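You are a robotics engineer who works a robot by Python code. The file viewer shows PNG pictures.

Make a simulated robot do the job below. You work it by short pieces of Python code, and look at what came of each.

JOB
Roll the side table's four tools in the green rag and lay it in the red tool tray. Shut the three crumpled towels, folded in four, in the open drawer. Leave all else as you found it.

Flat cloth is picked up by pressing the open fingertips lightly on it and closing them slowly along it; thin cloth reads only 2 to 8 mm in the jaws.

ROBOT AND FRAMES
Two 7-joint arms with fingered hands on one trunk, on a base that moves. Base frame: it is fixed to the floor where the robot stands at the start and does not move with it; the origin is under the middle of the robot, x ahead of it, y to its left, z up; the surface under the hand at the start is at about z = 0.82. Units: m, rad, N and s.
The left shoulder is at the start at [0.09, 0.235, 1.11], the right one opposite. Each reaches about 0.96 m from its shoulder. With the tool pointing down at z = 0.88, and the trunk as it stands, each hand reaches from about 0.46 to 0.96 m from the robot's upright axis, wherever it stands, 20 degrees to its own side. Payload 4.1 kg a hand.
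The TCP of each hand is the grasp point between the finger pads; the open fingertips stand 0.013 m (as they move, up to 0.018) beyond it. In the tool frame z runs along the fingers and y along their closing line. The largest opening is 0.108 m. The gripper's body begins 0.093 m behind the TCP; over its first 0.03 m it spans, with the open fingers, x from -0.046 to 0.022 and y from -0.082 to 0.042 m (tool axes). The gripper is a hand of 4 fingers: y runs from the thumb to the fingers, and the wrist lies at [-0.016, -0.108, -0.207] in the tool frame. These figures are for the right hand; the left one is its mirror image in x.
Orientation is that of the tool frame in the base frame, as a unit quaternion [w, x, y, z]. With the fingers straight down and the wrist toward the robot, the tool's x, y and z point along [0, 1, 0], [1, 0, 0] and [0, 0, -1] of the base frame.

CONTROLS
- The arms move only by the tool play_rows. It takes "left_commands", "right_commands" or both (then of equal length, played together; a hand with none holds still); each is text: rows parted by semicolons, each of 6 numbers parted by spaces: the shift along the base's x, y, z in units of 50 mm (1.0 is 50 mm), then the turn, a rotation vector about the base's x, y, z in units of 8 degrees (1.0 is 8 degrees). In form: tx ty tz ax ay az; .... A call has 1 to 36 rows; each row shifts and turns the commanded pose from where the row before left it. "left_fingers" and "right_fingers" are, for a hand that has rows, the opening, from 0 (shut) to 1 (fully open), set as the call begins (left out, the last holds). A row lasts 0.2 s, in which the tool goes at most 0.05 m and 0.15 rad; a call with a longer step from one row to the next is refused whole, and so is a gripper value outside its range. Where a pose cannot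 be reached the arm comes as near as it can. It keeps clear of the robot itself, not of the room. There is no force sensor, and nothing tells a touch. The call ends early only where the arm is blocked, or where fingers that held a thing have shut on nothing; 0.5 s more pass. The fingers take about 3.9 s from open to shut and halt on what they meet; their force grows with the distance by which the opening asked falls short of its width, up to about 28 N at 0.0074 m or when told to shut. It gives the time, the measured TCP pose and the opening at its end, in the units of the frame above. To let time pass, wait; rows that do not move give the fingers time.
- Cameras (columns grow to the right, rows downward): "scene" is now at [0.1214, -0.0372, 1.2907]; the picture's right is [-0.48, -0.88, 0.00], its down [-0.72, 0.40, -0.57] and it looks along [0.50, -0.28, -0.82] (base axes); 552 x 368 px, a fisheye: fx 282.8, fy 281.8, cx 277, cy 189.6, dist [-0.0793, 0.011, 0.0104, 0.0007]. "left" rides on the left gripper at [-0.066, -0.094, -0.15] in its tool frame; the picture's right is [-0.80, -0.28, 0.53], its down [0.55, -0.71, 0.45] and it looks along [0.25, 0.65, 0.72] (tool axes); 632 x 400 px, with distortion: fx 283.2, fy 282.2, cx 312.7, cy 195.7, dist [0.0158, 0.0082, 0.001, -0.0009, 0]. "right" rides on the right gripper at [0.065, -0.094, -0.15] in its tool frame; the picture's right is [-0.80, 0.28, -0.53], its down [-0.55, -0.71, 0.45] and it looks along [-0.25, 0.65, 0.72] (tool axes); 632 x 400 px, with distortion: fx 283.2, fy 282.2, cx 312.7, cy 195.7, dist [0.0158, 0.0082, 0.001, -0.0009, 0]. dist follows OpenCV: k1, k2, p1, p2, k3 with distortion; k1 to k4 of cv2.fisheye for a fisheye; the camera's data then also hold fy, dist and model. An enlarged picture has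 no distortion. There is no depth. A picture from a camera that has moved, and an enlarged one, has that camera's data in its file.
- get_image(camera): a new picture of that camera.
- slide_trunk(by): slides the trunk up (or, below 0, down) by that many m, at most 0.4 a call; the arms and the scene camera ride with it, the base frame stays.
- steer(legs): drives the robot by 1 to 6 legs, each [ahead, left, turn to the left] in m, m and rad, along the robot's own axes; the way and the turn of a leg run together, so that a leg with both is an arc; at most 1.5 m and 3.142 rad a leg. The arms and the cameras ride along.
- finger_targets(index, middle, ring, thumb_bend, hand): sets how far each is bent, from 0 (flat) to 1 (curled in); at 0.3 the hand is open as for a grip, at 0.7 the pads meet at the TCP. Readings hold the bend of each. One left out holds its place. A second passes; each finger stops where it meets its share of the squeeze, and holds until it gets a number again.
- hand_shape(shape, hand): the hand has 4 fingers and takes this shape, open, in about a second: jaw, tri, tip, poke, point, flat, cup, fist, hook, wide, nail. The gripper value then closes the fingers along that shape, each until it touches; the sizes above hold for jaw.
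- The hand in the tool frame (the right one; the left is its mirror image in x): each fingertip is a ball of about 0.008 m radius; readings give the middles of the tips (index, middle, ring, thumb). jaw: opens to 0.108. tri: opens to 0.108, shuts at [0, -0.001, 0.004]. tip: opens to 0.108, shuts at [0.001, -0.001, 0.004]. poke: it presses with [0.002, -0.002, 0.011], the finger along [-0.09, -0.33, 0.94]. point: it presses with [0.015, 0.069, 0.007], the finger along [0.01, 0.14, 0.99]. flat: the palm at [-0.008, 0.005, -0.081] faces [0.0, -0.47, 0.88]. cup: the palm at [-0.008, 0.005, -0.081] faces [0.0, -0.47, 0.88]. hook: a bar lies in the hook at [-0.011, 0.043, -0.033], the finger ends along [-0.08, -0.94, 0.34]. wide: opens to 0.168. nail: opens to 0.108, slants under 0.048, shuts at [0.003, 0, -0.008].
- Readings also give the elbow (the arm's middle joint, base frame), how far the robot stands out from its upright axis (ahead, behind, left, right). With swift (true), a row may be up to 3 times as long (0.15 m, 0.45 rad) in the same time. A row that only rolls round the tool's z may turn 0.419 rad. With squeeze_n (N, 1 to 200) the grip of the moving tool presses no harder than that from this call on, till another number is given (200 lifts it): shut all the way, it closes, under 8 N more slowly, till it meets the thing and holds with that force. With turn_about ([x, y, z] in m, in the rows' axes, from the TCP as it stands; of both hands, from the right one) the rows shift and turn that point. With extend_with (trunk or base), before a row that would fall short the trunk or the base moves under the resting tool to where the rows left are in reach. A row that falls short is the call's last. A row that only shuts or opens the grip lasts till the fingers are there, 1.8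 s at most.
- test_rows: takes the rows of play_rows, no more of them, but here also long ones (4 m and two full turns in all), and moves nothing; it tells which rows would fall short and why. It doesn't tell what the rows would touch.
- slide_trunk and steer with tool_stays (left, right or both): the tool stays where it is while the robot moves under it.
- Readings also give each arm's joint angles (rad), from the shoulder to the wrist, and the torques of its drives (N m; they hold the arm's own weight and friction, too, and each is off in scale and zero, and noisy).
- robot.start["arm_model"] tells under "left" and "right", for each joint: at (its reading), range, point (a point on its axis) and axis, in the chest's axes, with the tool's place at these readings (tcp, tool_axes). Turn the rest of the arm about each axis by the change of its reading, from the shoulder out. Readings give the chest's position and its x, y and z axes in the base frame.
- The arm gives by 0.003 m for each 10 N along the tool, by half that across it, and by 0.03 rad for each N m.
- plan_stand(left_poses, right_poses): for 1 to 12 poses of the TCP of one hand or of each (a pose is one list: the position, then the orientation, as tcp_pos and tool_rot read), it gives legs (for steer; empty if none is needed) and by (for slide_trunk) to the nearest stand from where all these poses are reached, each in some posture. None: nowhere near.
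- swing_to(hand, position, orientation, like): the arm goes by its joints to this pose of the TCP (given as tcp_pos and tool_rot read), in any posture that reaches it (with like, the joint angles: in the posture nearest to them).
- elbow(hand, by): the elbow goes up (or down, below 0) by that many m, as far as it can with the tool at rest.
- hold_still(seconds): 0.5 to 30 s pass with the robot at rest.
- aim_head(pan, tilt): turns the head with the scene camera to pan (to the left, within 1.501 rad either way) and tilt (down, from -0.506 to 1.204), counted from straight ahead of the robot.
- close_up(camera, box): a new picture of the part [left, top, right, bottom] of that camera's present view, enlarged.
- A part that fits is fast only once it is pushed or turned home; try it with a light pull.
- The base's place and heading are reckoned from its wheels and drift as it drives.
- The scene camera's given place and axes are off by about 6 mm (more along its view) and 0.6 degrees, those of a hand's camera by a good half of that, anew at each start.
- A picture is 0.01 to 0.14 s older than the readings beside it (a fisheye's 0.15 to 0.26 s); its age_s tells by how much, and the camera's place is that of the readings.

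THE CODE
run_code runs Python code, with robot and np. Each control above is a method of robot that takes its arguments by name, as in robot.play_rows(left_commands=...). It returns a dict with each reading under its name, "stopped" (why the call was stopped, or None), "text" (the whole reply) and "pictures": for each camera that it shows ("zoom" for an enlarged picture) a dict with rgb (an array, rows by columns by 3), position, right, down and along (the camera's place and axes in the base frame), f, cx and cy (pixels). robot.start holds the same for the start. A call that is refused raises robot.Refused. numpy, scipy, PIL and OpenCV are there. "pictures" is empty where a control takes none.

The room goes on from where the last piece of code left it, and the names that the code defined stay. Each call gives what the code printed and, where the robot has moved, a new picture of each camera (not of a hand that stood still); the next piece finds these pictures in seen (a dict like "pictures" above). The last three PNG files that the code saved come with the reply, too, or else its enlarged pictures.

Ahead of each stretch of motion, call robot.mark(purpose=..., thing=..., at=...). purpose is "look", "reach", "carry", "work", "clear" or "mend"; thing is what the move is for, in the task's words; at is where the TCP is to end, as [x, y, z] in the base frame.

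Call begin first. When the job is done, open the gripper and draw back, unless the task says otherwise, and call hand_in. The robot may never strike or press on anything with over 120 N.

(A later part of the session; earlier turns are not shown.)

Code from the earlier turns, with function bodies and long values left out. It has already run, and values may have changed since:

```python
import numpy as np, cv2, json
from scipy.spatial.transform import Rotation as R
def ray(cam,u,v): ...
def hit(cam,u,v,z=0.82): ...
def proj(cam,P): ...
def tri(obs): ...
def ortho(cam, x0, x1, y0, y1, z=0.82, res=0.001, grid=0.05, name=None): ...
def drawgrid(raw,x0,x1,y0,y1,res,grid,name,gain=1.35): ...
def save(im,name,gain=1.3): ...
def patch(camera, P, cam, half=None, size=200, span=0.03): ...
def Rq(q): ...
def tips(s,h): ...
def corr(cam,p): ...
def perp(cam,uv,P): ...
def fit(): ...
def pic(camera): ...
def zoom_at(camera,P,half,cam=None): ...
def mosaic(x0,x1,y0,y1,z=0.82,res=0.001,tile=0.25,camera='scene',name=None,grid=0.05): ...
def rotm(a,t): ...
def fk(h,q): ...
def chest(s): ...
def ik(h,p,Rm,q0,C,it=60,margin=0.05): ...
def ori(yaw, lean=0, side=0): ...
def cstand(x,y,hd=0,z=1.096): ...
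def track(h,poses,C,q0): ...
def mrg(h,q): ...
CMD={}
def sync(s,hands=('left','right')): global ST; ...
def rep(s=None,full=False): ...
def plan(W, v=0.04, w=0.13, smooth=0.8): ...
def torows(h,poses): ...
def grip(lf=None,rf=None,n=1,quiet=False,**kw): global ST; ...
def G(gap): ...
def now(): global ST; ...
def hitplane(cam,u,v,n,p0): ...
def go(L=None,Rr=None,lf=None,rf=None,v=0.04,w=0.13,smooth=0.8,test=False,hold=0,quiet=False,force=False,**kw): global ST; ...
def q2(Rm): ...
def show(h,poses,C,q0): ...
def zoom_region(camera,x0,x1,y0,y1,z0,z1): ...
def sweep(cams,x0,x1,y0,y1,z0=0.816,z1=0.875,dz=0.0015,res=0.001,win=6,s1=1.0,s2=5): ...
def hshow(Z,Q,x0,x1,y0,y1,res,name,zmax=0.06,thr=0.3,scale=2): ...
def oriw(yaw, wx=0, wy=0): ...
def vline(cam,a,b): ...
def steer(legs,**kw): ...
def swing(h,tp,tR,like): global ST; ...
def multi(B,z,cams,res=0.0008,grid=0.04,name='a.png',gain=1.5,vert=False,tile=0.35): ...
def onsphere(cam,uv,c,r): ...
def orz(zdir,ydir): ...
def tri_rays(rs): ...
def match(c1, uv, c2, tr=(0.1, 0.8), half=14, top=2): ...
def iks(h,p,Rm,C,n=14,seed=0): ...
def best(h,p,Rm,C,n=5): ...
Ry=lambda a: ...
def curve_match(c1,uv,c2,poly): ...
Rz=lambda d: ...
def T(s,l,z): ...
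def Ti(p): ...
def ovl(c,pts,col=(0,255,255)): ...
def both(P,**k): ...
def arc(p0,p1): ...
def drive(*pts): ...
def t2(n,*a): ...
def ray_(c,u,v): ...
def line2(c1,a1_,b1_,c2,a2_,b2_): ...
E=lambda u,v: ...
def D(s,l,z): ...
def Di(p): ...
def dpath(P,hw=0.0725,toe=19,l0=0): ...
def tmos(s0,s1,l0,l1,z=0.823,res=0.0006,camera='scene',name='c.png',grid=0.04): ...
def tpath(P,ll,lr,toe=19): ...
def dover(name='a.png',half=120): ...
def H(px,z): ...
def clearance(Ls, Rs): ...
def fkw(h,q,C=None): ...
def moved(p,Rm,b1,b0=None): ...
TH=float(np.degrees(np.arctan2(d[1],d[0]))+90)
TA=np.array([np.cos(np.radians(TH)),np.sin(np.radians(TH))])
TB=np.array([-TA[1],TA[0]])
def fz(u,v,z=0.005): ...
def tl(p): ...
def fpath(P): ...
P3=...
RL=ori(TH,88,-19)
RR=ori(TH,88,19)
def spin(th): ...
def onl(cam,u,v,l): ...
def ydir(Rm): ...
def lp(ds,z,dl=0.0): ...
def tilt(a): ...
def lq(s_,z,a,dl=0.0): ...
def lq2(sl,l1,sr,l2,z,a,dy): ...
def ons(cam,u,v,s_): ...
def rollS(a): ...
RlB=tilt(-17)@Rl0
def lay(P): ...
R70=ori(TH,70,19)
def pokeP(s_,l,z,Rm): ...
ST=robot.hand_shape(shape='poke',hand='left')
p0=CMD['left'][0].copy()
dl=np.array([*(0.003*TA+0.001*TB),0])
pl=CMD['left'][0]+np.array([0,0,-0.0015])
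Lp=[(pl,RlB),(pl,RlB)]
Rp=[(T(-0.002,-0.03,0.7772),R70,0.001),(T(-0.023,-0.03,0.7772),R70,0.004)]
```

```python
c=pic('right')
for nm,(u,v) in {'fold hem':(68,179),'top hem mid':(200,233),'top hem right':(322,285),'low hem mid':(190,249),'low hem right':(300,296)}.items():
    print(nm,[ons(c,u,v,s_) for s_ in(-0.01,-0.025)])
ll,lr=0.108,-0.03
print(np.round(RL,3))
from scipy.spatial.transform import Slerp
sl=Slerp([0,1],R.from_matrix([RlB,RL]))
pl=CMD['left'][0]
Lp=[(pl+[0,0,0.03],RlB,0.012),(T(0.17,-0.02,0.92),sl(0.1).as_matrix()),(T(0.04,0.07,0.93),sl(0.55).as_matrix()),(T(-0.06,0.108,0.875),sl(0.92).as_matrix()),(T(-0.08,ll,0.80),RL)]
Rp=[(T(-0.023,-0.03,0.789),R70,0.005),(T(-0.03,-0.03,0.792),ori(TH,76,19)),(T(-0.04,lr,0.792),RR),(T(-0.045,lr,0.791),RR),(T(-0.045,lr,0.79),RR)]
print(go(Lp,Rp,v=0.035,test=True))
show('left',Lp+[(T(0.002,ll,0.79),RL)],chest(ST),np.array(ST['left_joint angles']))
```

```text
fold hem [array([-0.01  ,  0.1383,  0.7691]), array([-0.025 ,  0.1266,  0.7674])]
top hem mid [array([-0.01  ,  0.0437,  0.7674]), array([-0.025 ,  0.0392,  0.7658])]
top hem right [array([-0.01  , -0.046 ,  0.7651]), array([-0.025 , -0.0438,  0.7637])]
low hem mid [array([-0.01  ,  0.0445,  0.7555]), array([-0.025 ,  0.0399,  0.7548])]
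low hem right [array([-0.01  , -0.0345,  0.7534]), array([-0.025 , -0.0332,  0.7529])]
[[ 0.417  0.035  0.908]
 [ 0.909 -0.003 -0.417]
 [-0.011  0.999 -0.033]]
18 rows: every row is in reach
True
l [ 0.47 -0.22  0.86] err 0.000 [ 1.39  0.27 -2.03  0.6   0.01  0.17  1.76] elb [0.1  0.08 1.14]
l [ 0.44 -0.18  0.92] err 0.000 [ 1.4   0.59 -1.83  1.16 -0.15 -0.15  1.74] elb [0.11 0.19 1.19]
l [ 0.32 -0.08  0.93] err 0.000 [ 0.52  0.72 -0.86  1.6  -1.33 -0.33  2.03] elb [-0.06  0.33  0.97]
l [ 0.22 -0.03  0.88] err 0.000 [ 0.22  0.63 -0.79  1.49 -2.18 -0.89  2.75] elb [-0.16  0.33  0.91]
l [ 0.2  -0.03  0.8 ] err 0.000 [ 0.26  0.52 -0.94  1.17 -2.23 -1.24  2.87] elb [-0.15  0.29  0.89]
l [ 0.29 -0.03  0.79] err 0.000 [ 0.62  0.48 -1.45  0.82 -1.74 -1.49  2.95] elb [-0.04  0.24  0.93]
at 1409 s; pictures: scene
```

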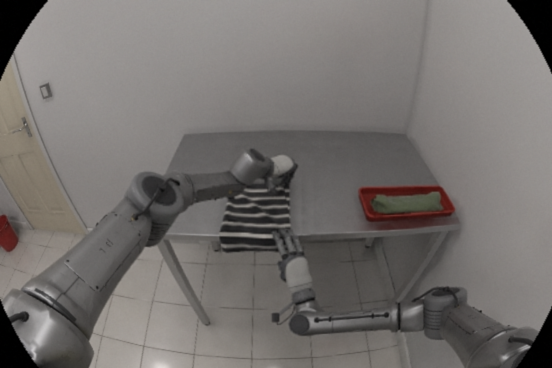

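```python
print([j['range'] for j in robot.start['arm_model']['left']['joints']] if 'joints' in robot.start['arm_model']['left'] else robot.start['arm_model']['left'])
FP=[(-0.037,0.829,88),(-0.044,0.88,75),(-0.055,0.96,52),(-0.074,1.10,24),(0,1.025,25),(0.165,0.94,34),(0.01,0.851,53)]
Lf,Rf=tpath(FP,ll,lr)
print('A'); show('left',[(T(0.002,ll,0.79),RL)]+Lf,chest(ST),np.array([0.62,0.48,-1.45,0.82,-1.74,-1.49,2.95]))
print('B'); show('left',[(T(0.002,ll,0.79),RL)]+Lf,chest(ST),np.array([0.62,0.48,-1.45,1.2,1.5,1.49,-0.4]))
print('R'); show('right',[(T(0.002,lr,0.79),RR)]+Rf,chest(ST),np.array(ST['right_joint angles']))
```

```text
{'at': [1.19677, 0.94108, -0.86725, 2.22721, 0.97808, -1.72892, 1.36136], 'range': [[-1.15192, 2.96706], [-0.40143, 2.56563], [-2.56563, 2.56563], [0.03491, 2.51327], [-2.86234, 2.86234], [-2.00713, 2.00713], [-3.00197, 3.00197]], 'point': [[0.0654, 0.1663, 0.0005], [0.0856, 0.2358, 0.0137], [0.1714, 0.3114, 0.0022], [0.3923, 0.4652, -0.0172], [0.4307, 0.3659, 0.0114], [0.4964, 0.1626, 0.1063], [0.5298, 0.1626, 0.0626]], 'axis': [[0.0012, -0.9555, -0.295], [0.3616, -0.2746, 0.891], [-0.7465, -0.6578, 0.1003], [0.0855, -0.2443, -0.9659], [-0.0671, 0.9659, -0.2502], [-0.7767, -0.208, -0.5945], [-0.6079, 0.0004, 0.794]], 'slides': [False, False, False, False, False, False, False], 'tcp': [0.6062, 0.1463, -0.0998], 'tool_axes': [[0.0001, 1.0, -0.0004], [1.0, -0.0001, 0.0076], [0.0076, -0.0004, -1.0]]}
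A
l [ 0.29 -0.03  0.79] err 0.000 [ 0.62  0.48 -1.45  0.82 -1.74 -1.49  2.95] elb [-0.04  0.24  0.93]
l [ 0.25 -0.03  0.83] err 0.000 [ 0.59  0.62 -1.45  1.14 -1.73 -1.47  2.77] elb [-0.05  0.29  0.95]
l [ 0.24 -0.03  0.88] err 0.000 [ 0.59  0.79 -1.41  1.55 -1.52 -1.24  2.56] elb [-0.05  0.35  0.99]
l [ 0.23 -0.03  0.96] err 0.000 [ 0.62  0.97 -1.3   2.06 -0.89 -1.04  2.1 ] elb [-0.05  0.4   1.04]
l [ 0.21 -0.03  1.1 ] err 0.000 [ 1.69  1.29 -1.95  2.46  0.12 -1.03  2.27] elb [-0.    0.39  1.34]
l [ 0.28 -0.03  1.02] err 0.000 [ 1.48  1.15 -1.88  2.16 -0.04 -0.91  2.29] elb [0.03 0.37 1.28]
l [ 0.45 -0.05  0.94] err 0.000 [ 1.18  0.84 -1.63  1.42 -0.38 -0.58  2.38] elb [0.07 0.3  1.15]
l [ 0.29 -0.04  0.85] err 0.000 [ 0.74  0.84 -1.49  1.6  -1.08 -1.    2.51] elb [-0.02  0.35  1.03]
B
l [ 0.29 -0.03  0.79] err 0.000 [ 0.6   0.52 -1.48  1.27  1.44  1.46 -0.6 ] elb [-0.05  0.26  0.94]
l [ 0.25 -0.03  0.83] err 0.000 [ 0.56  0.65 -1.46  1.57  1.44  1.43 -0.77] elb [-0.06  0.3   0.95]
l [ 0.24 -0.03  0.88] err 0.000 [ 0.58  0.82 -1.35  1.96  1.76  1.23 -0.99] elb [-0.06  0.36  0.99]
l [ 0.23 -0.03  0.96] err 0.000 [ 0.77  1.03 -1.17  2.33  2.61  1.16 -1.31] elb [-0.02  0.4   1.09]
l [ 0.21 -0.03  1.1 ] err 0.108 [ 1.92  1.23 -2.18  2.43  2.81  0.95 -0.49] elb [-0.    0.36  1.39]
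l [ 0.28 -0.03  1.02] err 0.061 [ 2.08  0.83 -2.49  2.14  2.81  0.88 -0.08] elb [0.05 0.22 1.44]
l [ 0.45 -0.05  0.94] err 0.029 [ 1.62  0.73 -2.09  1.51  2.81  0.72 -0.37] elb [0.1  0.22 1.28]
l [ 0.29 -0.04  0.85] err 0.000 [ 1.15  0.82 -1.84  1.92  2.43  1.35 -0.75] elb [0.06 0.3  1.13]
R
r [ 0.27 -0.17  0.79] err 0.000 [ 0.64  0.3  -1.49  1.16  1.47  1.43 -0.7 ] elb [-0.1  -0.42  0.92]
r [ 0.23 -0.17  0.83] err 0.000 [ 0.61  0.43 -1.47  1.48  1.47  1.4  -0.89] elb [-0.12 -0.47  0.92]
r [ 0.23 -0.17  0.88] err 0.000 [ 0.61  0.58 -1.33  1.88  1.8   1.21 -1.16] elb [-0.13 -0.52  0.95]
r [ 0.22 -0.17  0.96] err 0.000 [ 0.75  0.7  -1.09  2.23  2.63  1.23 -1.56] elb [-0.09 -0.56  1.01]
r [ 0.2  -0.16  1.1 ] err 0.070 [ 0.6  -0.17 -0.19  2.33  2.81  1.8  -2.78] elb [-0.1  -0.27  0.92]
r [ 0.27 -0.17  1.02] err 0.084 [ 0.51 -0.09 -0.24  2.08  2.81  1.43 -2.65] elb [-0.13 -0.3   0.89]
r [ 0.44 -0.19  0.94] err 0.317 [ 0.66  0.89 -0.69  1.72  2.81  0.85 -1.57] elb [-0.14 -0.62  1.04]
r [ 0.28 -0.17  0.85] err 0.000 [ 1.05  0.61 -1.61  1.83  2.48  1.3  -0.99] elb [-0.02 -0.51  1.07]
at 1409 s; pictures: none, as the robot has not moved
```

```python
FP=[(-0.045,0.79,88),(0.002,0.79,88),(0.001,0.836,88),(-0.037,0.829,88),(-0.044,0.88,75),(-0.055,0.96,52),(-0.066,1.04,34),(-0.074,1.10,24),(-0.072,1.025,22),(0,1.025,25),(0.165,0.94,34),(0.01,0.851,53)]
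Lf,Rf=tpath(FP,ll,lr)
o=plan({'right':Rf},0.04,0.13,0.0)['right']
idx=np.unique(np.linspace(0,len(o)-1,36).round().astype(int))
t=robot.test_rows(right_commands=';'.join(torows('right',[o[i] for i in idx])))
print(t['text']); print({k:v for k,v in t.items() if k not in('text','pictures')})
print('R-A'); show('right',Rf,chest(ST),np.array([0.64,0.46,-1.46,1.2,-1.5,-1.3,2.4]))
```

```text
right hand would fall short: row 12, 13, 14, 15 (row 12: joint 5 at its end (1 is at the shoulder); short by 0.012 m and 0.052 rad; another posture of the arm reaches the last pose; with extend_with the robot looks for a place from which the rows are in reach)
right fingertips at the last pose, as now bent (base frame): [[0.315, -0.167, 0.895], [0.318, -0.184, 0.891], [0.319, -0.203, 0.891], [0.25, -0.175, 0.805]]
{'stopped': None, 'right hand would fall short': 'row 12, 13, 14, 15 (row 12: joint 5 at its end (1 is at the shoulder); short by 0.012 m and 0.052 rad; another posture of the arm reaches the last pose; with extend_with the robot looks for a place from which the rows are in reach)', 'right fingertips at the last pose, as now bent (base frame)': [[0.315, -0.167, 0.895], [0.318, -0.184, 0.891], [0.319, -0.203, 0.891], [0.25, -0.175, 0.805]]}
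R-A
r [ 0.23 -0.17  0.79] err 0.000 [ 0.62  0.32 -1.51  0.88 -1.72 -1.5   2.74] elb [-0.11 -0.43  0.91]
r [ 0.27 -0.17  0.79] err 0.000 [ 0.67  0.26 -1.49  0.69 -1.7  -1.47  2.86] elb [-0.09 -0.4   0.92]
r [ 0.27 -0.17  0.84] err 0.000 [ 0.69  0.37 -1.47  0.94 -1.68 -1.42  2.72] elb [-0.09 -0.44  0.94]
r [ 0.23 -0.17  0.83] err 0.000 [ 0.64  0.4  -1.48  1.04 -1.7  -1.45  2.65] elb [-0.11 -0.46  0.93]
r [ 0.23 -0.17  0.88] err 0.000 [ 0.63  0.55 -1.42  1.47 -1.48 -1.23  2.4 ] elb [-0.12 -0.51  0.95]
r [ 0.22 -0.17  0.96] err 0.000 [ 0.63  0.64 -1.25  1.98 -0.83 -1.12  1.84] elb [-0.12 -0.54  0.97]
r [ 0.21 -0.17  1.04] err 0.000 [ 0.8   0.64 -1.11  2.28 -0.18 -1.41  1.56] elb [-0.07 -0.53  1.02]
r [ 0.2  -0.16  1.1 ] err 0.000 [ 0.96  0.64 -0.95  2.36  0.22 -1.62  1.53] elb [-0.03 -0.52  1.07]
r [ 0.2  -0.16  1.02] err 0.000 [ 0.84  0.63 -1.04  2.29  0.09 -1.5   1.54] elb [-0.06 -0.53  1.03]
r [ 0.27 -0.17  1.02] err 0.000 [ 0.88  0.63 -1.01  2.09  0.09 -1.3   1.5 ] elb [-0.05 -0.53  1.04]
r [ 0.44 -0.19  0.94] err 0.000 [ 0.88  0.44 -1.    1.35 -0.19 -0.69  1.56] elb [-0.03 -0.46  1.01]
r [ 0.28 -0.17  0.85] err 0.000 [ 0.36  0.36 -0.85  1.49 -1.28 -0.59  2.01] elb [-0.19 -0.46  0.88]
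at 1409 s; pictures: scene
```

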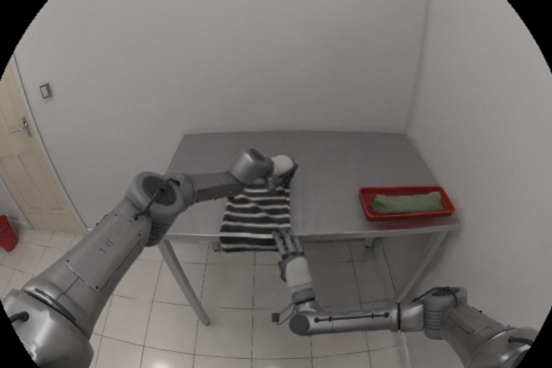

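```python
C=chest(ST)
qB0=np.array(ST['right_joint angles']); qA0=np.array([0.62,0.32,-1.51,0.88,-1.72,-1.5,2.74])
def sim(pa,Ra,pb,Rb,pr=True):
    qa=track('right',[(pa,Ra)],C,qB0)[-1]; qb=track('right',[(pb,Rb)],C,qA0)[-1]
    print('from',np.round(qa[0],2),round(qa[1],3),'to',np.round(qb[0],2),round(qb[1],3))
    for f in np.linspace(0,1,9):
        q=qa[0]*(1-f)+qb[0]*f; t,Rt,P,A=fk('right',q); p=C[0]+C[1]@t; Rm=C[1]@Rt
        camp=p+Rm@np.array([0.065,-0.094,-0.15]); w=C[0]+C[1]@P[6]
        print('  tcp',Ti(p),'cam',Ti(camp),'wrist',Ti(w),'dev %.2f'%np.linalg.norm(p-(pa*(1-f)+pb*f)))
    return qa[0],qb[0]
_=sim(T(-0.10,-0.10,0.92),RR,T(-0.10,-0.05,0.90),RR)
_=sim(T(-0.09,-0.10,0.90),ori(TH+35,80,19),T(-0.09,-0.08,0.90),ori(TH+35,80,19))
_=sim(T(-0.09,-0.12,0.92),ori(TH+50,75,19),T(-0.09,-0.12,0.92),ori(TH+50,75,19))
```

```text
from [ 0.59  0.75 -1.48  2.01  1.51  1.4  -1.1 ] 0.0 to [ 0.61  0.59 -1.48  1.49 -1.68 -1.43  2.4 ] 0.0
  tcp [-0.1  -0.1   0.92] cam [-0.2662 -0.0874  0.8318] wrist [-0.2514 -0.1684  0.8501] dev 0.00
  tcp [-0.1568 -0.0028  0.9304] cam [-0.2952 -0.0842  0.8314] wrist [-0.2417 -0.1441  0.8573] dev 0.11
  tcp [-0.2174  0.0531  0.8788] cam [-0.3127 -0.0985  0.8196] wrist [-0.2402 -0.124   0.8544] dev 0.19
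  tcp [-0.2398  0.0622  0.7955] cam [-0.3162 -0.1095  0.8103] wrist [-0.2386 -0.1116  0.8432] dev 0.23
  tcp [-0.2126  0.0372  0.7246] cam [-0.3116 -0.104   0.8009] wrist [-0.2328 -0.107   0.8309] dev 0.24
  tcp [-0.1522 -0.0009  0.6991] cam [-0.2968 -0.0848  0.7863] wrist [-0.2252 -0.1079  0.8245] dev 0.23
  tcp [-0.0908 -0.0328  0.7306] cam [-0.2711 -0.0623  0.7771] wrist [-0.2223 -0.1107  0.826 ] dev 0.18
  tcp [-0.0642 -0.048   0.8083] cam [-0.2517 -0.0442  0.788 ] wrist [-0.2306 -0.1138  0.8308] dev 0.10
  tcp [-0.1  -0.05  0.9 ] cam [-0.2662 -0.0374  0.8118] wrist [-0.2514 -0.1184  0.8301] dev 0.00
from [ 0.79  0.91 -1.66  1.84  1.27  1.16 -0.33] 0.0 to [ 0.94  0.83 -1.81  1.52 -1.77 -1.29  2.95] 0.032
  tcp [-0.09 -0.1   0.9 ] cam [-0.2421 -0.1911  0.8358] wrist [-0.1816 -0.2476  0.8519] dev 0.00
  tcp [-0.153  -0.0476  0.8584] cam [-0.2592 -0.2024  0.8402] wrist [-0.1796 -0.2259  0.855 ] dev 0.09
  tcp [-0.1925 -0.0417  0.7926] cam [-0.2646 -0.2083  0.8438] wrist [-0.1806 -0.2117  0.8514] dev 0.16
  tcp [-0.1909 -0.0663  0.7308] cam [-0.2639 -0.2007  0.8412] wrist [-0.1797 -0.2051  0.8453] dev 0.20
  tcp [-0.1516 -0.0991  0.6972] cam [-0.2569 -0.1843  0.8284] wrist [-0.1759 -0.2037  0.842 ] dev 0.21
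  tcp [-0.0943 -0.12    0.7053] cam [-0.2413 -0.1665  0.8138] wrist [-0.1722 -0.2039  0.8445] dev 0.20
  tcp [-0.0486 -0.1177  0.7551] cam [-0.2254 -0.1508  0.8115] wrist [-0.1738 -0.2043  0.8515] dev 0.15
  tcp [-0.045  -0.0951  0.8311] cam [-0.2275 -0.1421  0.825 ] wrist [-0.1842 -0.2062  0.8587] dev 0.08
  tcp [-0.1005 -0.0719  0.9049] cam [-0.2578 -0.1535  0.8404] wrist [-0.2024 -0.2138  0.8607] dev 0.01
from [ 0.91  0.99 -1.75  1.76  1.06  1.12  0.05] 0.0 to [ 1.14  0.93 -2.03  1.65 -1.77 -1.28  2.95] 0.095
  tcp [-0.09 -0.12  0.92] cam [-0.2165 -0.2511  0.8714] wrist [-0.1425 -0.289   0.886 ] dev 0.00
  tcp [-0.1483 -0.0874  0.8586] cam [-0.2318 -0.2555  0.877 ] wrist [-0.1484 -0.2657  0.8852] dev 0.09
  tcp [-0.1783 -0.096   0.7913] cam [-0.2397 -0.2509  0.8795] wrist [-0.1553 -0.2513  0.8798] dev 0.16
  tcp [-0.1706 -0.1259  0.7394] cam [-0.2437 -0.2376  0.8726] wrist [-0.1596 -0.2445  0.8747] dev 0.20
  tcp [-0.1325 -0.1547  0.7187] cam [-0.2416 -0.2216  0.8572] wrist [-0.1613 -0.2419  0.8738] dev 0.21
  tcp [-0.0838 -0.165   0.7359] cam [-0.2328 -0.2066  0.8437] wrist [-0.1638 -0.2404  0.8787] dev 0.19
  tcp [-0.0514 -0.1501  0.7872] cam [-0.2262 -0.1931  0.8433] wrist [-0.1714 -0.2394  0.8877] dev 0.14
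  tcp [-0.0606 -0.1184  0.858 ] cam [-0.2366 -0.1861  0.8572] wrist [-0.1867 -0.2411  0.8973] dev 0.07
  tcp [-0.1224 -0.0932  0.9268] cam [-0.2695 -0.1992  0.875 ] wrist [-0.2084 -0.2499  0.9034] dev 0.04
at 1409 s; pictures: none, as the robot has not moved
```

```python
for lean,yaw,P_ in [(45,35,(-0.06,-0.14,0.90)),(35,40,(-0.06,-0.14,0.90)),(25,40,(-0.06,-0.14,0.90)),(30,50,(-0.06,-0.14,0.90)),(40,30,(-0.05,-0.1,0.87)),(30,30,(-0.05,-0.1,0.87)),(30,45,(-0.05,-0.1,0.87)),(40,45,(-0.05,-0.1,0.87))]:
    Rm=ori(TH+yaw,lean,0)
    a=track('right',[(T(*P_),Rm)],C,qB0)[-1]; b_=track('right',[(T(*P_),Rm)],C,qA0)[-1]
    print(lean,yaw,P_,'B',np.round(a[0],2),round(a[1],3),'A',np.round(b_[0],2),round(b_[1],3),np.round(Ti(a[2][3]),2),np.round(Ti(a[2][5]),2))
```

```text
45 35 (-0.06, -0.14, 0.9) B [ 0.99  1.13 -1.48  2.19  2.5   0.73 -1.2 ] 0.0 A [ 0.84  1.1  -1.52  1.87 -1.16 -0.6   2.39] 0.0 [-0.34 -0.55  1.16] [-0.23 -0.28  0.97]
35 40 (-0.06, -0.14, 0.9) B [ 1.21  1.15 -1.62  2.14  2.76  0.56 -1.27] 0.0 A [ 0.95  1.14 -1.57  1.89 -0.96 -0.41  2.28] 0.0 [-0.32 -0.54  1.21] [-0.21 -0.29  1.01]
25 40 (-0.06, -0.14, 0.9) B [ 1.77  0.9  -2.28  2.15  2.7   0.74 -0.76] 0.0 A [ 1.1   1.14 -1.71  1.98 -0.49 -0.42  1.93] 0.0 [-0.25 -0.42  1.34] [-0.19 -0.27  1.04]
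30 50 (-0.06, -0.14, 0.9) B [ 1.34  1.15 -1.74  2.07  2.7   0.33 -1.18] 0.0 A [ 0.8   1.11 -1.2   1.77 -1.41  0.07  2.62] 0.0 [-0.31 -0.53  1.25] [-0.17 -0.3   1.03]
40 30 (-0.05, -0.1, 0.87) B [ 1.01  0.97 -1.46  2.11  2.74  0.84 -1.39] 0.0 A [ 0.79  0.94 -1.48  1.88 -0.81 -0.7   2.02] 0.0 [-0.31 -0.51  1.13] [-0.23 -0.22  0.96]
30 30 (-0.05, -0.1, 0.87) B [ 1.78  0.58 -2.41  2.1   2.81  1.15 -0.56] 0.003 A [ 0.89  0.96 -1.54  1.96 -0.45 -0.72  1.78] 0.0 [-0.2  -0.31  1.32] [-0.21 -0.22  0.99]
30 45 (-0.05, -0.1, 0.87) B [ 1.62  0.84 -2.2   2.06  2.53  0.76 -0.75] 0.0 A [ 1.03  1.02 -1.64  1.79 -0.88 -0.33  2.23] 0.0 [-0.23 -0.42  1.29] [-0.18 -0.25  1.  ]
40 45 (-0.05, -0.1, 0.87) B [ 1.09  1.03 -1.58  2.05  2.48  0.54 -1.14] 0.0 A [ 0.97  1.01 -1.59  1.71 -1.36 -0.42  2.66] 0.0 [-0.3  -0.52  1.16] [-0.19 -0.26  0.96]
at 1409 s; pictures: none, as the robot has not moved
```

```python
def fkp(h,q):
    t,Rt,P,A=fk(h,np.array(q)); return C[0]+C[1]@t, C[1]@Rt, P@C[1].T+C[0]
qs=[qB0,np.array([0.75,0.8,-1.45,1.9,1.8,0.9,-0.8]),np.array([0.9,1.02,-1.5,1.9,1.7,0.2,-0.3]),np.array([0.9,1.0,-1.5,1.8,-1.4,-0.45,2.6]),np.array([0.7,0.65,-1.48,1.4,-1.6,-1.1,2.65]),qA0]
for i in range(len(qs)-1):
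    for f in np.linspace(0,1,5)[:-1]:
        q=qs[i]*(1-f)+qs[i+1]*f; p,Rm,P=fkp('right',q)
        print(i,f,'tcp',np.round(Ti(p),3),'z',np.round(Rm[:,2],2),'y',np.round(Rm[:,1],2),'cam',np.round(Ti(p+Rm@np.array([0.065,-0.094,-0.15])),2),'wr',np.round(Ti(P[5]),2))
```

```text
0 0.0 tcp [-0.025 -0.029  0.782] z [ 0.92  0.23 -0.31] y [ 0.33 -0.03  0.94] cam [-0.21 -0.02  0.75] wr [-0.24 -0.11  0.74]
0 0.25 tcp [-0.022 -0.036  0.802] z [ 0.89  0.32 -0.33] y [0.35 0.01 0.94] cam [-0.21 -0.04  0.77] wr [-0.23 -0.14  0.77]
0 0.5 tcp [-0.024 -0.043  0.822] z [ 0.85  0.39 -0.35] y [0.36 0.05 0.93] cam [-0.21 -0.06  0.79] wr [-0.22 -0.16  0.79]
0 0.75 tcp [-0.03  -0.049  0.843] z [ 0.81  0.46 -0.37] y [0.37 0.09 0.92] cam [-0.21 -0.09  0.82] wr [-0.22 -0.19  0.82]
1 0.0 tcp [-0.04  -0.056  0.864] z [ 0.75  0.53 -0.4 ] y [0.38 0.14 0.91] cam [-0.22 -0.11  0.84] wr [-0.21 -0.21  0.85]
1 0.25 tcp [-0.046 -0.057  0.854] z [ 0.63  0.6  -0.49] y [0.44 0.24 0.86] cam [-0.22 -0.14  0.85] wr [-0.2  -0.24  0.86]
1 0.5 tcp [-0.054 -0.068  0.842] z [ 0.5   0.63 -0.59] y [0.51 0.34 0.79] cam [-0.21 -0.17  0.87] wr [-0.18 -0.26  0.88]
1 0.75 tcp [-0.063 -0.086  0.828] z [ 0.35  0.62 -0.7 ] y [0.57 0.44 0.69] cam [-0.21 -0.19  0.88] wr [-0.17 -0.29  0.89]
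2 0.0 tcp [-0.073 -0.113  0.816] z [ 0.21  0.58 -0.79] y [0.64 0.53 0.56] cam [-0.2  -0.22  0.9 ] wr [-0.15 -0.31  0.91]
2 0.25 tcp [-0.076 -0.108  0.827] z [ 0.1   0.49 -0.86] y [0.61 0.66 0.44] cam [-0.19 -0.22  0.93] wr [-0.13 -0.3   0.95]
2 0.5 tcp [-0.066 -0.111  0.837] z [ 0.16  0.34 -0.93] y [0.65 0.67 0.36] cam [-0.19 -0.19  0.95] wr [-0.14 -0.27  0.99]
2 0.75 tcp [-0.053 -0.099  0.865] z [ 0.37  0.31 -0.88] y [0.67 0.57 0.48] cam [-0.21 -0.16  0.95] wr [-0.18 -0.25  0.99]
3 0.0 tcp [-0.076 -0.068  0.902] z [ 0.53  0.48 -0.69] y [0.51 0.47 0.72] cam [-0.24 -0.15  0.94] wr [-0.21 -0.24  0.97]
3 0.25 tcp [-0.053 -0.061  0.889] z [ 0.64  0.48 -0.6 ] y [0.48 0.37 0.8 ] cam [-0.23 -0.13  0.9 ] wr [-0.21 -0.23  0.93]
3 0.5 tcp [-0.039 -0.055  0.877] z [ 0.73  0.46 -0.5 ] y [0.43 0.27 0.86] cam [-0.22 -0.11  0.87] wr [-0.21 -0.21  0.89]
3 0.75 tcp [-0.032 -0.051  0.866] z [ 0.81  0.43 -0.4 ] y [0.36 0.17 0.92] cam [-0.21 -0.09  0.84] wr [-0.22 -0.19  0.85]
4 0.0 tcp [-0.035 -0.048  0.856] z [ 0.87  0.39 -0.29] y [0.28 0.08 0.96] cam [-0.22 -0.07  0.81] wr [-0.23 -0.17  0.81]
4 0.25 tcp [-0.029 -0.045  0.836] z [ 0.91  0.35 -0.23] y [0.22 0.05 0.97] cam [-0.21 -0.06  0.78] wr [-0.23 -0.16  0.78]
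4 0.5 tcp [-0.029 -0.04   0.819] z [ 0.94  0.3  -0.16] y [0.17 0.02 0.99] cam [-0.21 -0.04  0.75] wr [-0.23 -0.14  0.75]
4 0.75 tcp [-0.034 -0.034  0.805] z [ 0.96  0.27 -0.1 ] y [0.1  0.01 0.99] cam [-0.21 -0.03  0.73] wr [-0.23 -0.13  0.72]
at 1409 s; pictures: none, as the robot has not moved
```

```python
_,R1,_=fkp('right',qs[1]); _,R2,_=fkp('right',qs[2]); _,R3,_=fkp('right',qs[3])
Rp=[(T(-0.024,-0.03,0.792),R70,0.006),(T(-0.05,-0.04,0.81),R70,0.02),(T(-0.08,-0.08,0.87),R1),(T(-0.09,-0.14,0.89),R2)]
show('right',Rp,C,qB0)
q2=track('right',Rp,C,qB0)[-1][0]
P3=T(-0.09,-0.09,0.93)
q3=track('right',[(P3,R3)],C,qs[3])[-1][0]; print(np.round(q3,2))
for f in np.linspace(0,1,6):
    p,Rm,P=fkp('right',q2*(1-f)+q3*f); print(np.round(Ti(p),3),np.round(Rm[:,2],2))
print(go(None,Rp,v=0.035,test=True))
```

```text
r [ 0.25 -0.17  0.79] err 0.000 [ 0.64  0.48 -1.45  1.61  1.81  1.25 -0.96] elb [-0.11 -0.49  0.94]
r [ 0.22 -0.18  0.81] err 0.000 [ 0.62  0.55 -1.44  1.75  1.82  1.27 -1.04] elb [-0.12 -0.51  0.94]
r [ 0.19 -0.21  0.87] err 0.000 [ 0.74  0.89 -1.51  2.03  1.78  0.97 -0.83] elb [-0.13 -0.61  1.04]
r [ 0.17 -0.27  0.89] err 0.000 [ 1.02  1.2  -1.51  2.08  1.91  0.17 -0.4 ] elb [-0.13 -0.66  1.18]
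Traceback (most recent call last):
  File "code459", line 4, in <module>
    q2=track('right',Rp,C,qB0)[-1][0]
       ~~~~~^^^^^^^^^^^^^^^^^^
  File "code10", line 41, in track
    for p,Rm in poses:
        ^^^^
ValueError: too many values to unpack (expected 2)
at 1409 s; pictures: none, as the robot has not moved
```

```python
q2=track('right',[x[:2] for x in Rp],C,qB0)[-1][0]
P3=T(-0.09,-0.09,0.93)
q3=track('right',[(P3,R3)],C,qs[3])[-1][0]; print(np.round(q3,2))
for f in np.linspace(0,1,6):
    p,Rm,P=fkp('right',q2*(1-f)+q3*f); print(np.round(Ti(p),3),np.round(Rm[:,2],2))
print(go(None,Rp,v=0.035,test=True))
```

```text
[ 0.89  1.1  -1.47  1.9  -1.38 -0.43  2.59]
[-0.09 -0.14  0.89] [ 0.21  0.58 -0.79]
[-0.088 -0.136  0.894] [ 0.12  0.53 -0.84]
[-0.081 -0.137  0.892] [ 0.13  0.41 -0.9 ]
[-0.069 -0.133  0.898] [ 0.24  0.32 -0.92]
[-0.066 -0.118  0.914] [ 0.42  0.34 -0.84]
[-0.09 -0.09  0.93] [ 0.53  0.48 -0.69]
15 rows: every row is in reach
True
at 1409 s; pictures: scene
```

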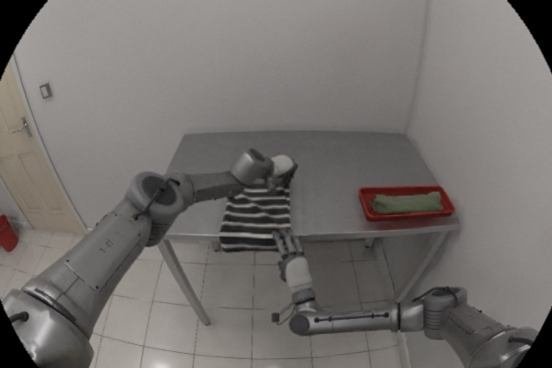

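```python
robot.mark(purpose='reach',thing='black striped towel: near edge, with the right wrist set for the fold',at=T(-0.045,lr,0.79).tolist())
go(None,Rp,v=0.035)
qn=np.array(ST['right_joint angles'])
like=qn.copy(); like[4:]=[-1.38,-0.43,2.59]; like[3]-=0.15
q3=track('right',[(P3,R3)],C,like)[-1][0]; print(np.round(q3,2))
for f in np.linspace(0,1,6):
    p,Rm,P=fkp('right',qn*(1-f)+q3*f); print(np.round(Ti(p),3),np.round(Rm[:,2],2))
```

```text
l [0.4736, -0.2231, 0.8317] err [-0.5, -1.6, 2.4] 0.3deg gap 0.0 q [1.34, 0.24, -1.98, 0.56, 0.01, 0.16, 1.68] elb [0.09, 0.07, 1.12]
r [0.1702, -0.2715, 0.8903] err [-0.5, 0.8, 0.3] 0.4deg gap 0.095 q [1.08, 1.2, -1.59, 2.11, 1.94, 0.23, -0.41] elb [-0.12, -0.66, 1.19]
t 1413.6 stopped None base [-0.3852, -0.0869, -0.111] chest z 1.2147
[ 0.98  1.1  -1.58  1.9  -1.37 -0.49  2.62]
[-0.095 -0.138  0.893] [ 0.22  0.58 -0.79]
[-0.099 -0.131  0.894] [ 0.1   0.53 -0.84]
[-0.093 -0.135  0.886] [ 0.08  0.39 -0.92]
[-0.076 -0.135  0.889] [ 0.2   0.28 -0.94]
[-0.067 -0.12   0.907] [ 0.4   0.3  -0.86]
[-0.09 -0.09  0.93] [ 0.53  0.48 -0.69]
at 1414 s; pictures: scene, right
```

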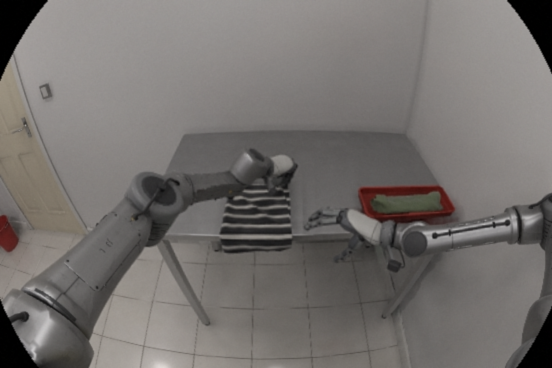

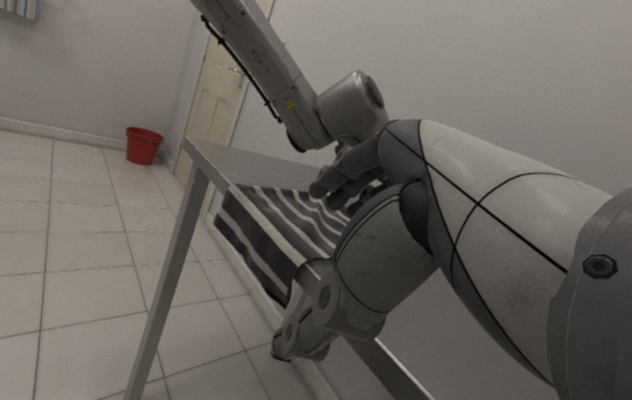

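```python
qq=R.from_matrix(R3).as_quat(); quat=[qq[3],qq[0],qq[1],qq[2]]
s=robot.swing_to(hand='right',position=P3.tolist(),orientation=[float(x) for x in quat],like=[float(x) for x in q3])
print(s['stopped']); sync(s,['right']); ST=s; rep()
pl=CMD['left'][0]
Lp=[(pl+[0,0,0.03],RlB,0.012),(T(0.17,-0.02,0.92),sl(0.1).as_matrix()),(T(0.04,0.07,0.93),sl(0.55).as_matrix()),(T(-0.06,0.108,0.875),sl(0.92).as_matrix()),(T(-0.075,ll,0.795),RL)]
sr=Slerp([0,1],R.from_matrix([CMD['right'][1],RR]))
Rp=[(T(-0.088,-0.085,0.92),sr(0.1).as_matrix()),(T(-0.085,-0.07,0.895),sr(0.35).as_matrix()),(T(-0.08,-0.05,0.855),sr(0.7).as_matrix()),(T(-0.077,-0.035,0.815),sr(0.95).as_matrix()),(T(-0.075,lr,0.795),RR)]
print(go(Lp,Rp,v=0.035,test=True))
show('right',Rp,chest(ST),np.array(ST['right_joint angles']))
```

```text
None
l [0.4734, -0.223, 0.8317] err [-0.7, -1.5, 2.4] 0.3deg gap 0.0 q [1.34, 0.24, -1.98, 0.55, 0.01, 0.16, 1.69] elb [0.09, 0.07, 1.12]
r [0.1754, -0.2226, 0.9296] err [0.0, 0.0, 0.0] 0.0deg gap 0.095 q [0.91, 1.1, -1.5, 1.92, -1.35, -0.45, 2.56] elb [-0.13, -0.65, 1.13]
t 1418.0 stopped None base [-0.3852, -0.0869, -0.111] chest z 1.2149
18 rows: every row is in reach
True
r [ 0.18 -0.22  0.92] err 0.000 [ 0.84  1.05 -1.48  1.88 -1.38 -0.54  2.53] elb [-0.13 -0.64  1.1 ]
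r [ 0.18 -0.2   0.9 ] err 0.000 [ 0.72  0.9  -1.46  1.77 -1.49 -0.8   2.47] elb [-0.13 -0.62  1.04]
r [ 0.19 -0.18  0.86] err 0.000 [ 0.59  0.66 -1.42  1.49 -1.69 -1.12  2.51] elb [-0.14 -0.55  0.96]
r [ 0.19 -0.17  0.82] err 0.000 [ 0.53  0.44 -1.4   1.15 -1.82 -1.38  2.61] elb [-0.14 -0.48  0.91]
r [ 0.2  -0.16  0.8 ] err 0.000 [ 0.52  0.36 -1.4   1.   -1.84 -1.45  2.67] elb [-0.14 -0.45  0.9 ]
at 1418 s; pictures: scene, right
```

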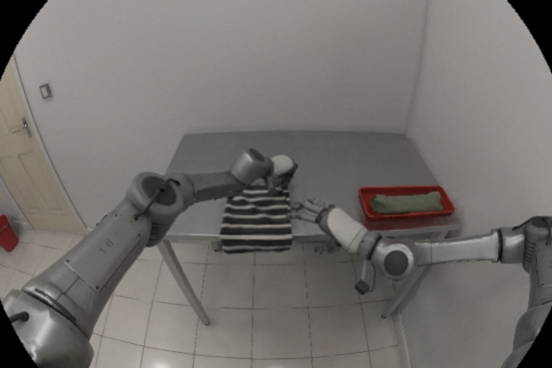

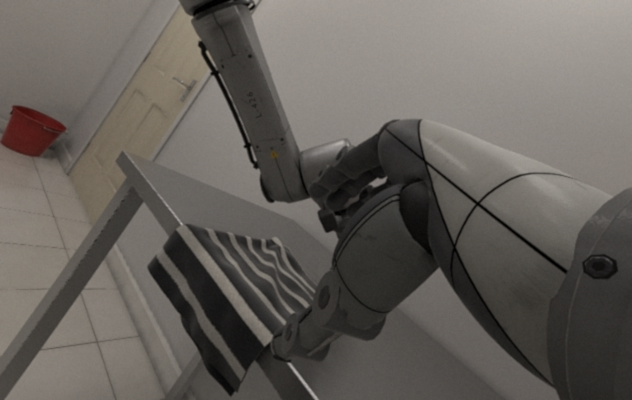

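```python
robot.mark(purpose='reach',thing='black striped towel: both layers of the near edge',at=T(-0.075,ll,0.795).tolist())
go(Lp,Rp,v=0.035)
ST=robot.hand_shape(shape='jaw',hand='left'); rep(full=True)
cam=tmos(-0.1,0.3,-0.16,0.2)
b=pic('left'); c=pic('right'); save([b,c],'b.png',1.8)
```

```text
l [0.2084, -0.0274, 0.7961] err [-1.6, -0.4, 1.1] 0.2deg gap 0.0 q [0.37, 0.56, -1.17, 1.13, -2.03, -1.37, 2.81] elb [-0.12, 0.29, 0.91]
r [0.1971, -0.1645, 0.7951] err [0.7, -0.2, 0.1] 0.4deg gap 0.095 q [0.53, 0.37, -1.41, 1.02, -1.84, -1.45, 2.66] elb [-0.14, -0.45, 0.9]
t 1422.7 stopped None base [-0.3852, -0.0869, -0.111] chest z 1.215
l [0.2084, -0.0274, 0.7962] err [-1.6, -0.4, 1.2] 0.1deg gap 0.1037 q [0.37, 0.56, -1.17, 1.13, -2.03, -1.37, 2.81] elb [-0.11, 0.29, 0.91]
   tips [[-0.0082, 0.0586, 0.0039], [0.0096, 0.057, 0.0065], [0.0297, 0.0533, 0.0019], [0.007, -0.0587, 0.003]] bend [0.32, 0.34, 0.36, 0.3] tq [15.28, 5.8, 3.71, 7.11, 0.62, -1.01, 0.02]
r [0.197, -0.1644, 0.7952] err [0.6, -0.1, 0.2] 0.3deg gap 0.095 q [0.53, 0.37, -1.41, 1.02, -1.84, -1.45, 2.66] elb [-0.14, -0.45, 0.9]
   tips [[0.0073, 0.0548, 0.0056], [-0.0093, 0.0554, 0.0051], [-0.0282, 0.0559, 0.0007], [-0.007, -0.0545, 0.0021]] bend [0.35, 0.35, 0.35, 0.36] tq [13.98, 2.02, 4.88, 4.42, 0.21, -0.96, 0.1]
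t 1423.6 stopped None base [-0.3852, -0.0869, -0.111] chest z 1.215
at 1424 s; pictures: scene, right, left, c.png, b.png
```

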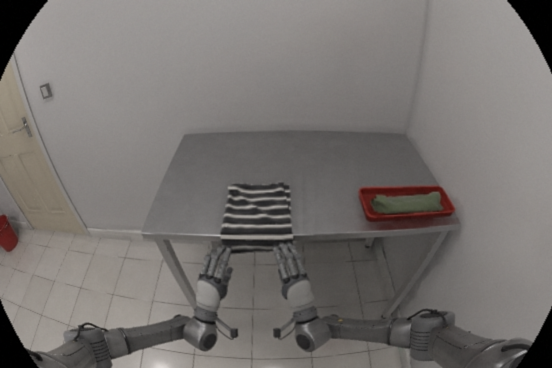

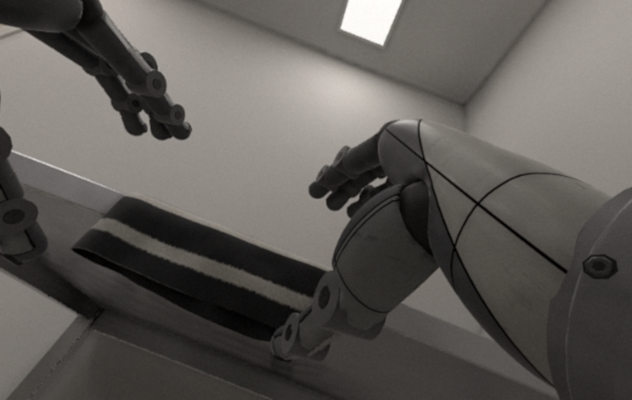

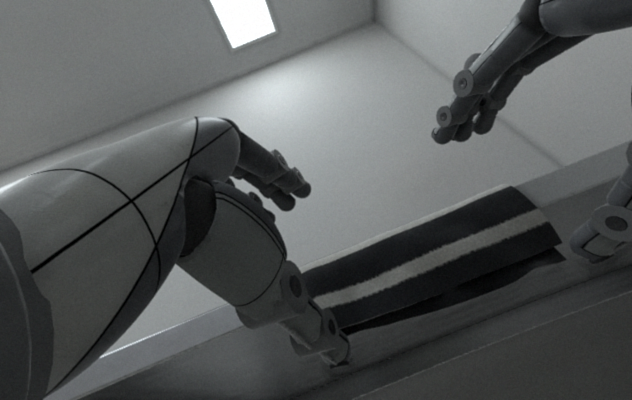

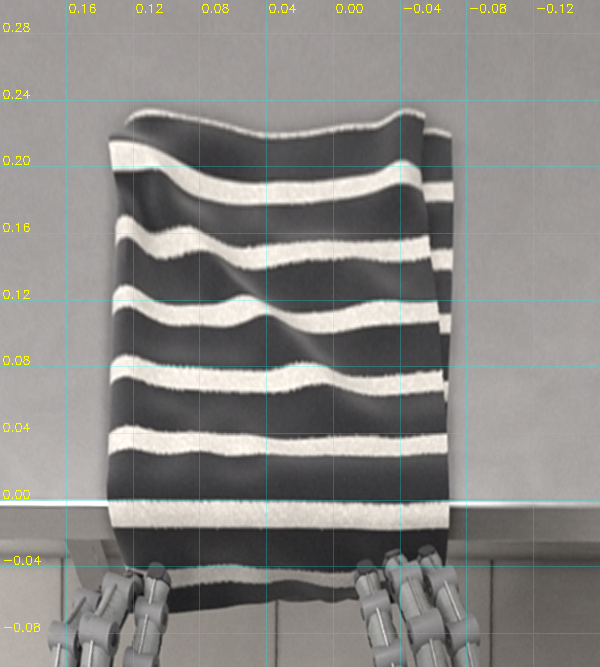

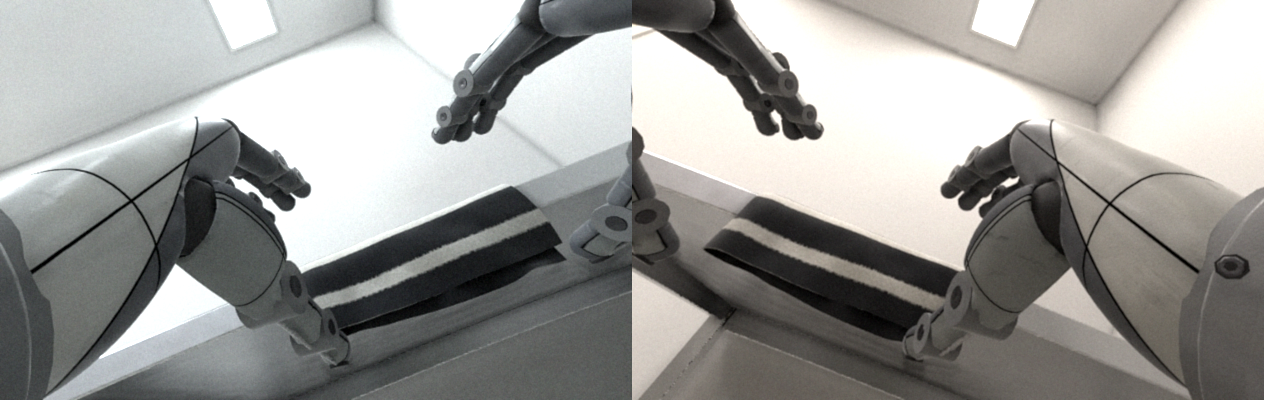

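```python
for nm,(u,v) in {'top R corner':(561,242),'low R corner':(567,258),'top mid':(440,293),'low mid':(450,306),'edge R':(514,186)}.items():
    print(nm,[ons(b,u,v,s_) for s_ in(-0.005,-0.015,-0.025)])
for nm,(u,v) in {'fold hem':(72,249),'top mid':(200,305),'low mid':(200,318),'edge L':(125,195)}.items():
    print(nm,[ons(c,u,v,s_) for s_ in(-0.005,-0.015,-0.025)])
print(tri([(b,561,242),(cam,*proj(cam,T(-0.012,-0.066,0.765))[0])]) if False else '')
save([zoom_at('left',T(-0.012,-0.05,0.775),50),zoom_at('right',T(-0.012,0.12,0.775),50)],'b.png',2.2)
```

```text
top R corner [array([-0.005 , -0.0707,  0.7645]), array([-0.015 , -0.0639,  0.7622]), array([-0.025 , -0.057 ,  0.7599])]
low R corner [array([-0.005 , -0.0648,  0.7529]), array([-0.015 , -0.0582,  0.7511]), array([-0.025 , -0.0516,  0.7492])]
top mid [array([-0.005 ,  0.0302,  0.7621]), array([-0.015 ,  0.0328,  0.7599]), array([-0.025 ,  0.0354,  0.7577])]
low mid [array([-0.005 ,  0.0289,  0.7514]), array([-0.015 ,  0.0316,  0.7496]), array([-0.025 ,  0.0343,  0.7478])]
edge R [array([-0.005 , -0.0782,  0.8219]), array([-0.015 , -0.0711,  0.8171]), array([-0.025 , -0.0639,  0.8124])]
fold hem [array([-0.005 ,  0.1362,  0.7622]), array([-0.015 ,  0.1296,  0.7599]), array([-0.025 ,  0.123 ,  0.7576])]
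top mid [array([-0.005,  0.03 ,  0.758]), array([-0.015 ,  0.0279,  0.7558]), array([-0.025 ,  0.0258,  0.7537])]
low mid [array([-0.005 ,  0.0252,  0.7499]), array([-0.015 ,  0.0233,  0.7481]), array([-0.025 ,  0.0215,  0.7463])]
edge L [array([-0.005 ,  0.1369,  0.8187]), array([-0.015 ,  0.1303,  0.814 ]), array([-0.025 ,  0.1237,  0.8093])]
at 1424 s; pictures: b.png
```

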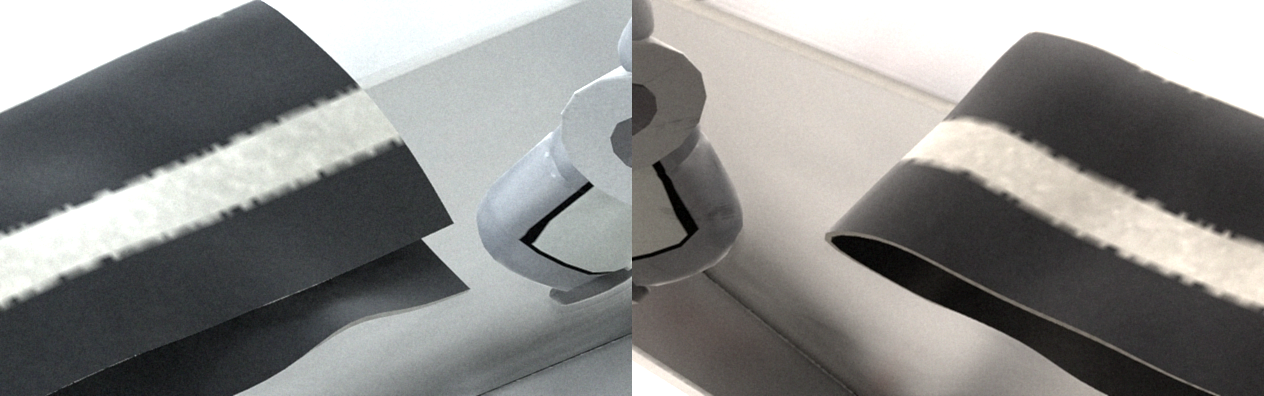

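```python
ll,lr=0.105,-0.032
robot.mark(purpose='reach',thing='black striped towel: both layers of the near edge',at=T(-0.044,ll,0.829).tolist())
both([(-0.045,0.787),(0.016,0.787),(0.016,0.80),(-0.008,0.814),(-0.029,0.833),(-0.041,0.858)],v=0.014,lf=G(0.104),rf=G(0.104),smooth=0.5)
cam=tmos(-0.12,0.28,-0.16,0.2)
b=pic('left'); c=pic('right'); save([b,c],'b.png',1.8)
```

```text
l [0.2424, -0.0332, 0.8585] err [-1.1, 0.1, 0.5] 0.2deg gap 0.103 q [0.43, 0.64, -1.13, 1.29, -1.95, -1.25, 2.74] elb [-0.09, 0.31, 0.93]
r [0.2305, -0.1692, 0.8585] err [0.4, 0.5, 0.5] 0.3deg gap 0.1045 q [0.59, 0.45, -1.35, 1.19, -1.78, -1.35, 2.57] elb [-0.12, -0.48, 0.93]
t 1427.1 stopped None base [-0.3852, -0.0869, -0.111] chest z 1.215
at 1427 s; pictures: scene, right, left, c.png, b.png
```

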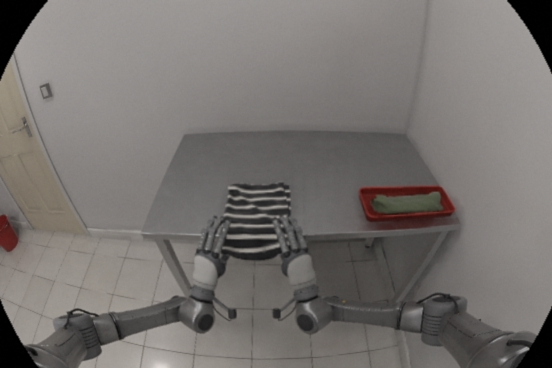

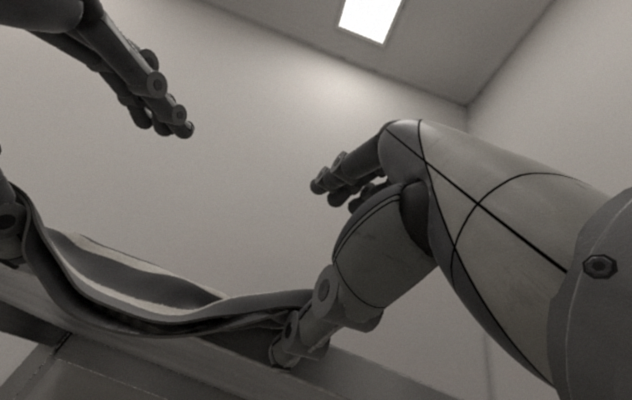

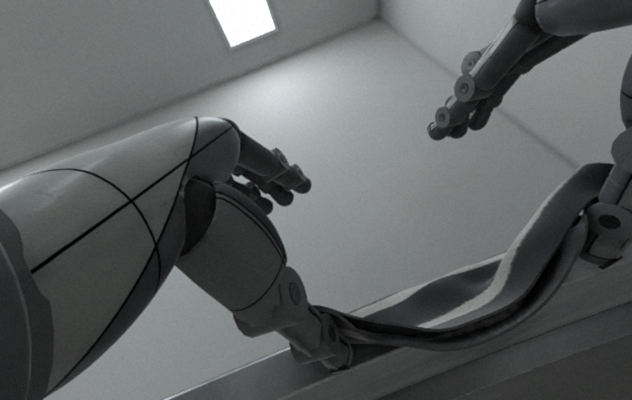

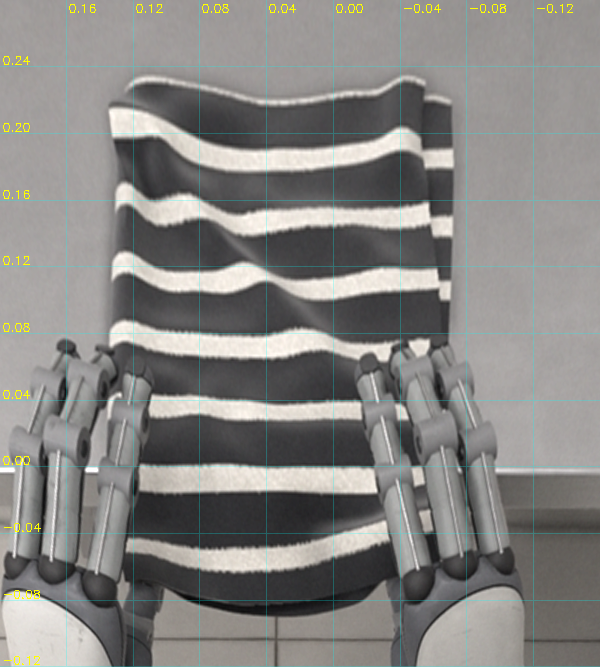

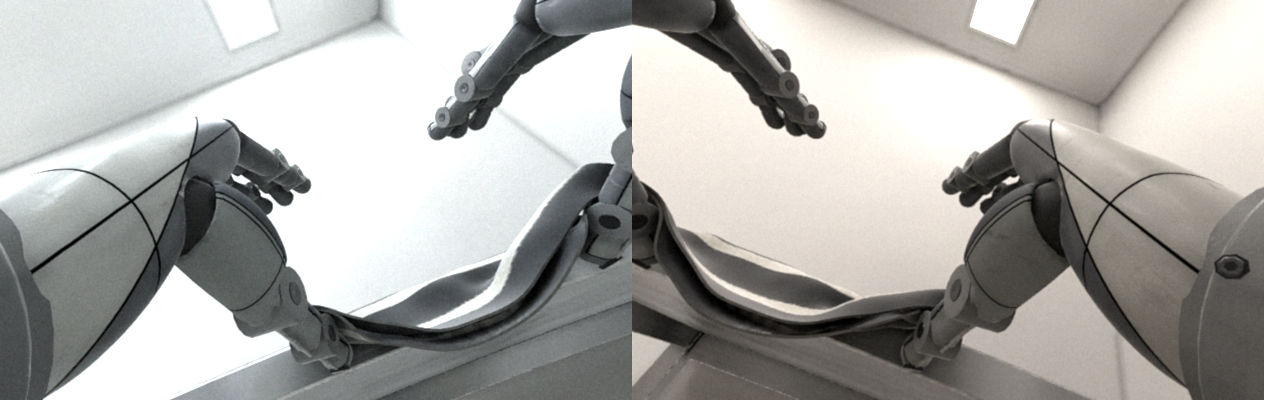

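```python
tl=tips(ST,'left')[3]; tr=tips(ST,'right')[3]; print(Ti(tl),Ti(tr))
z1=zoom_at('left',tr+[-0.01,0,0.012],60); z2=zoom_at('right',tr+[-0.01,0,0.012],60)
z3=zoom_at('left',tl+[-0.01,0,0.012],60); z4=zoom_at('right',tl+[-0.01,0,0.012],60)
save([z1,z2],'a.png',2.6); save([z3,z4],'b.png',2.6)
z=zoom_at('scene',T(-0.05,0.035,0.82),46); save(z,'c.png',2.2)
```

```text
[-0.0403  0.1106  0.7981] [-0.0387 -0.0377  0.8004]
at 1427 s; pictures: a.png, b.png, c.png
```

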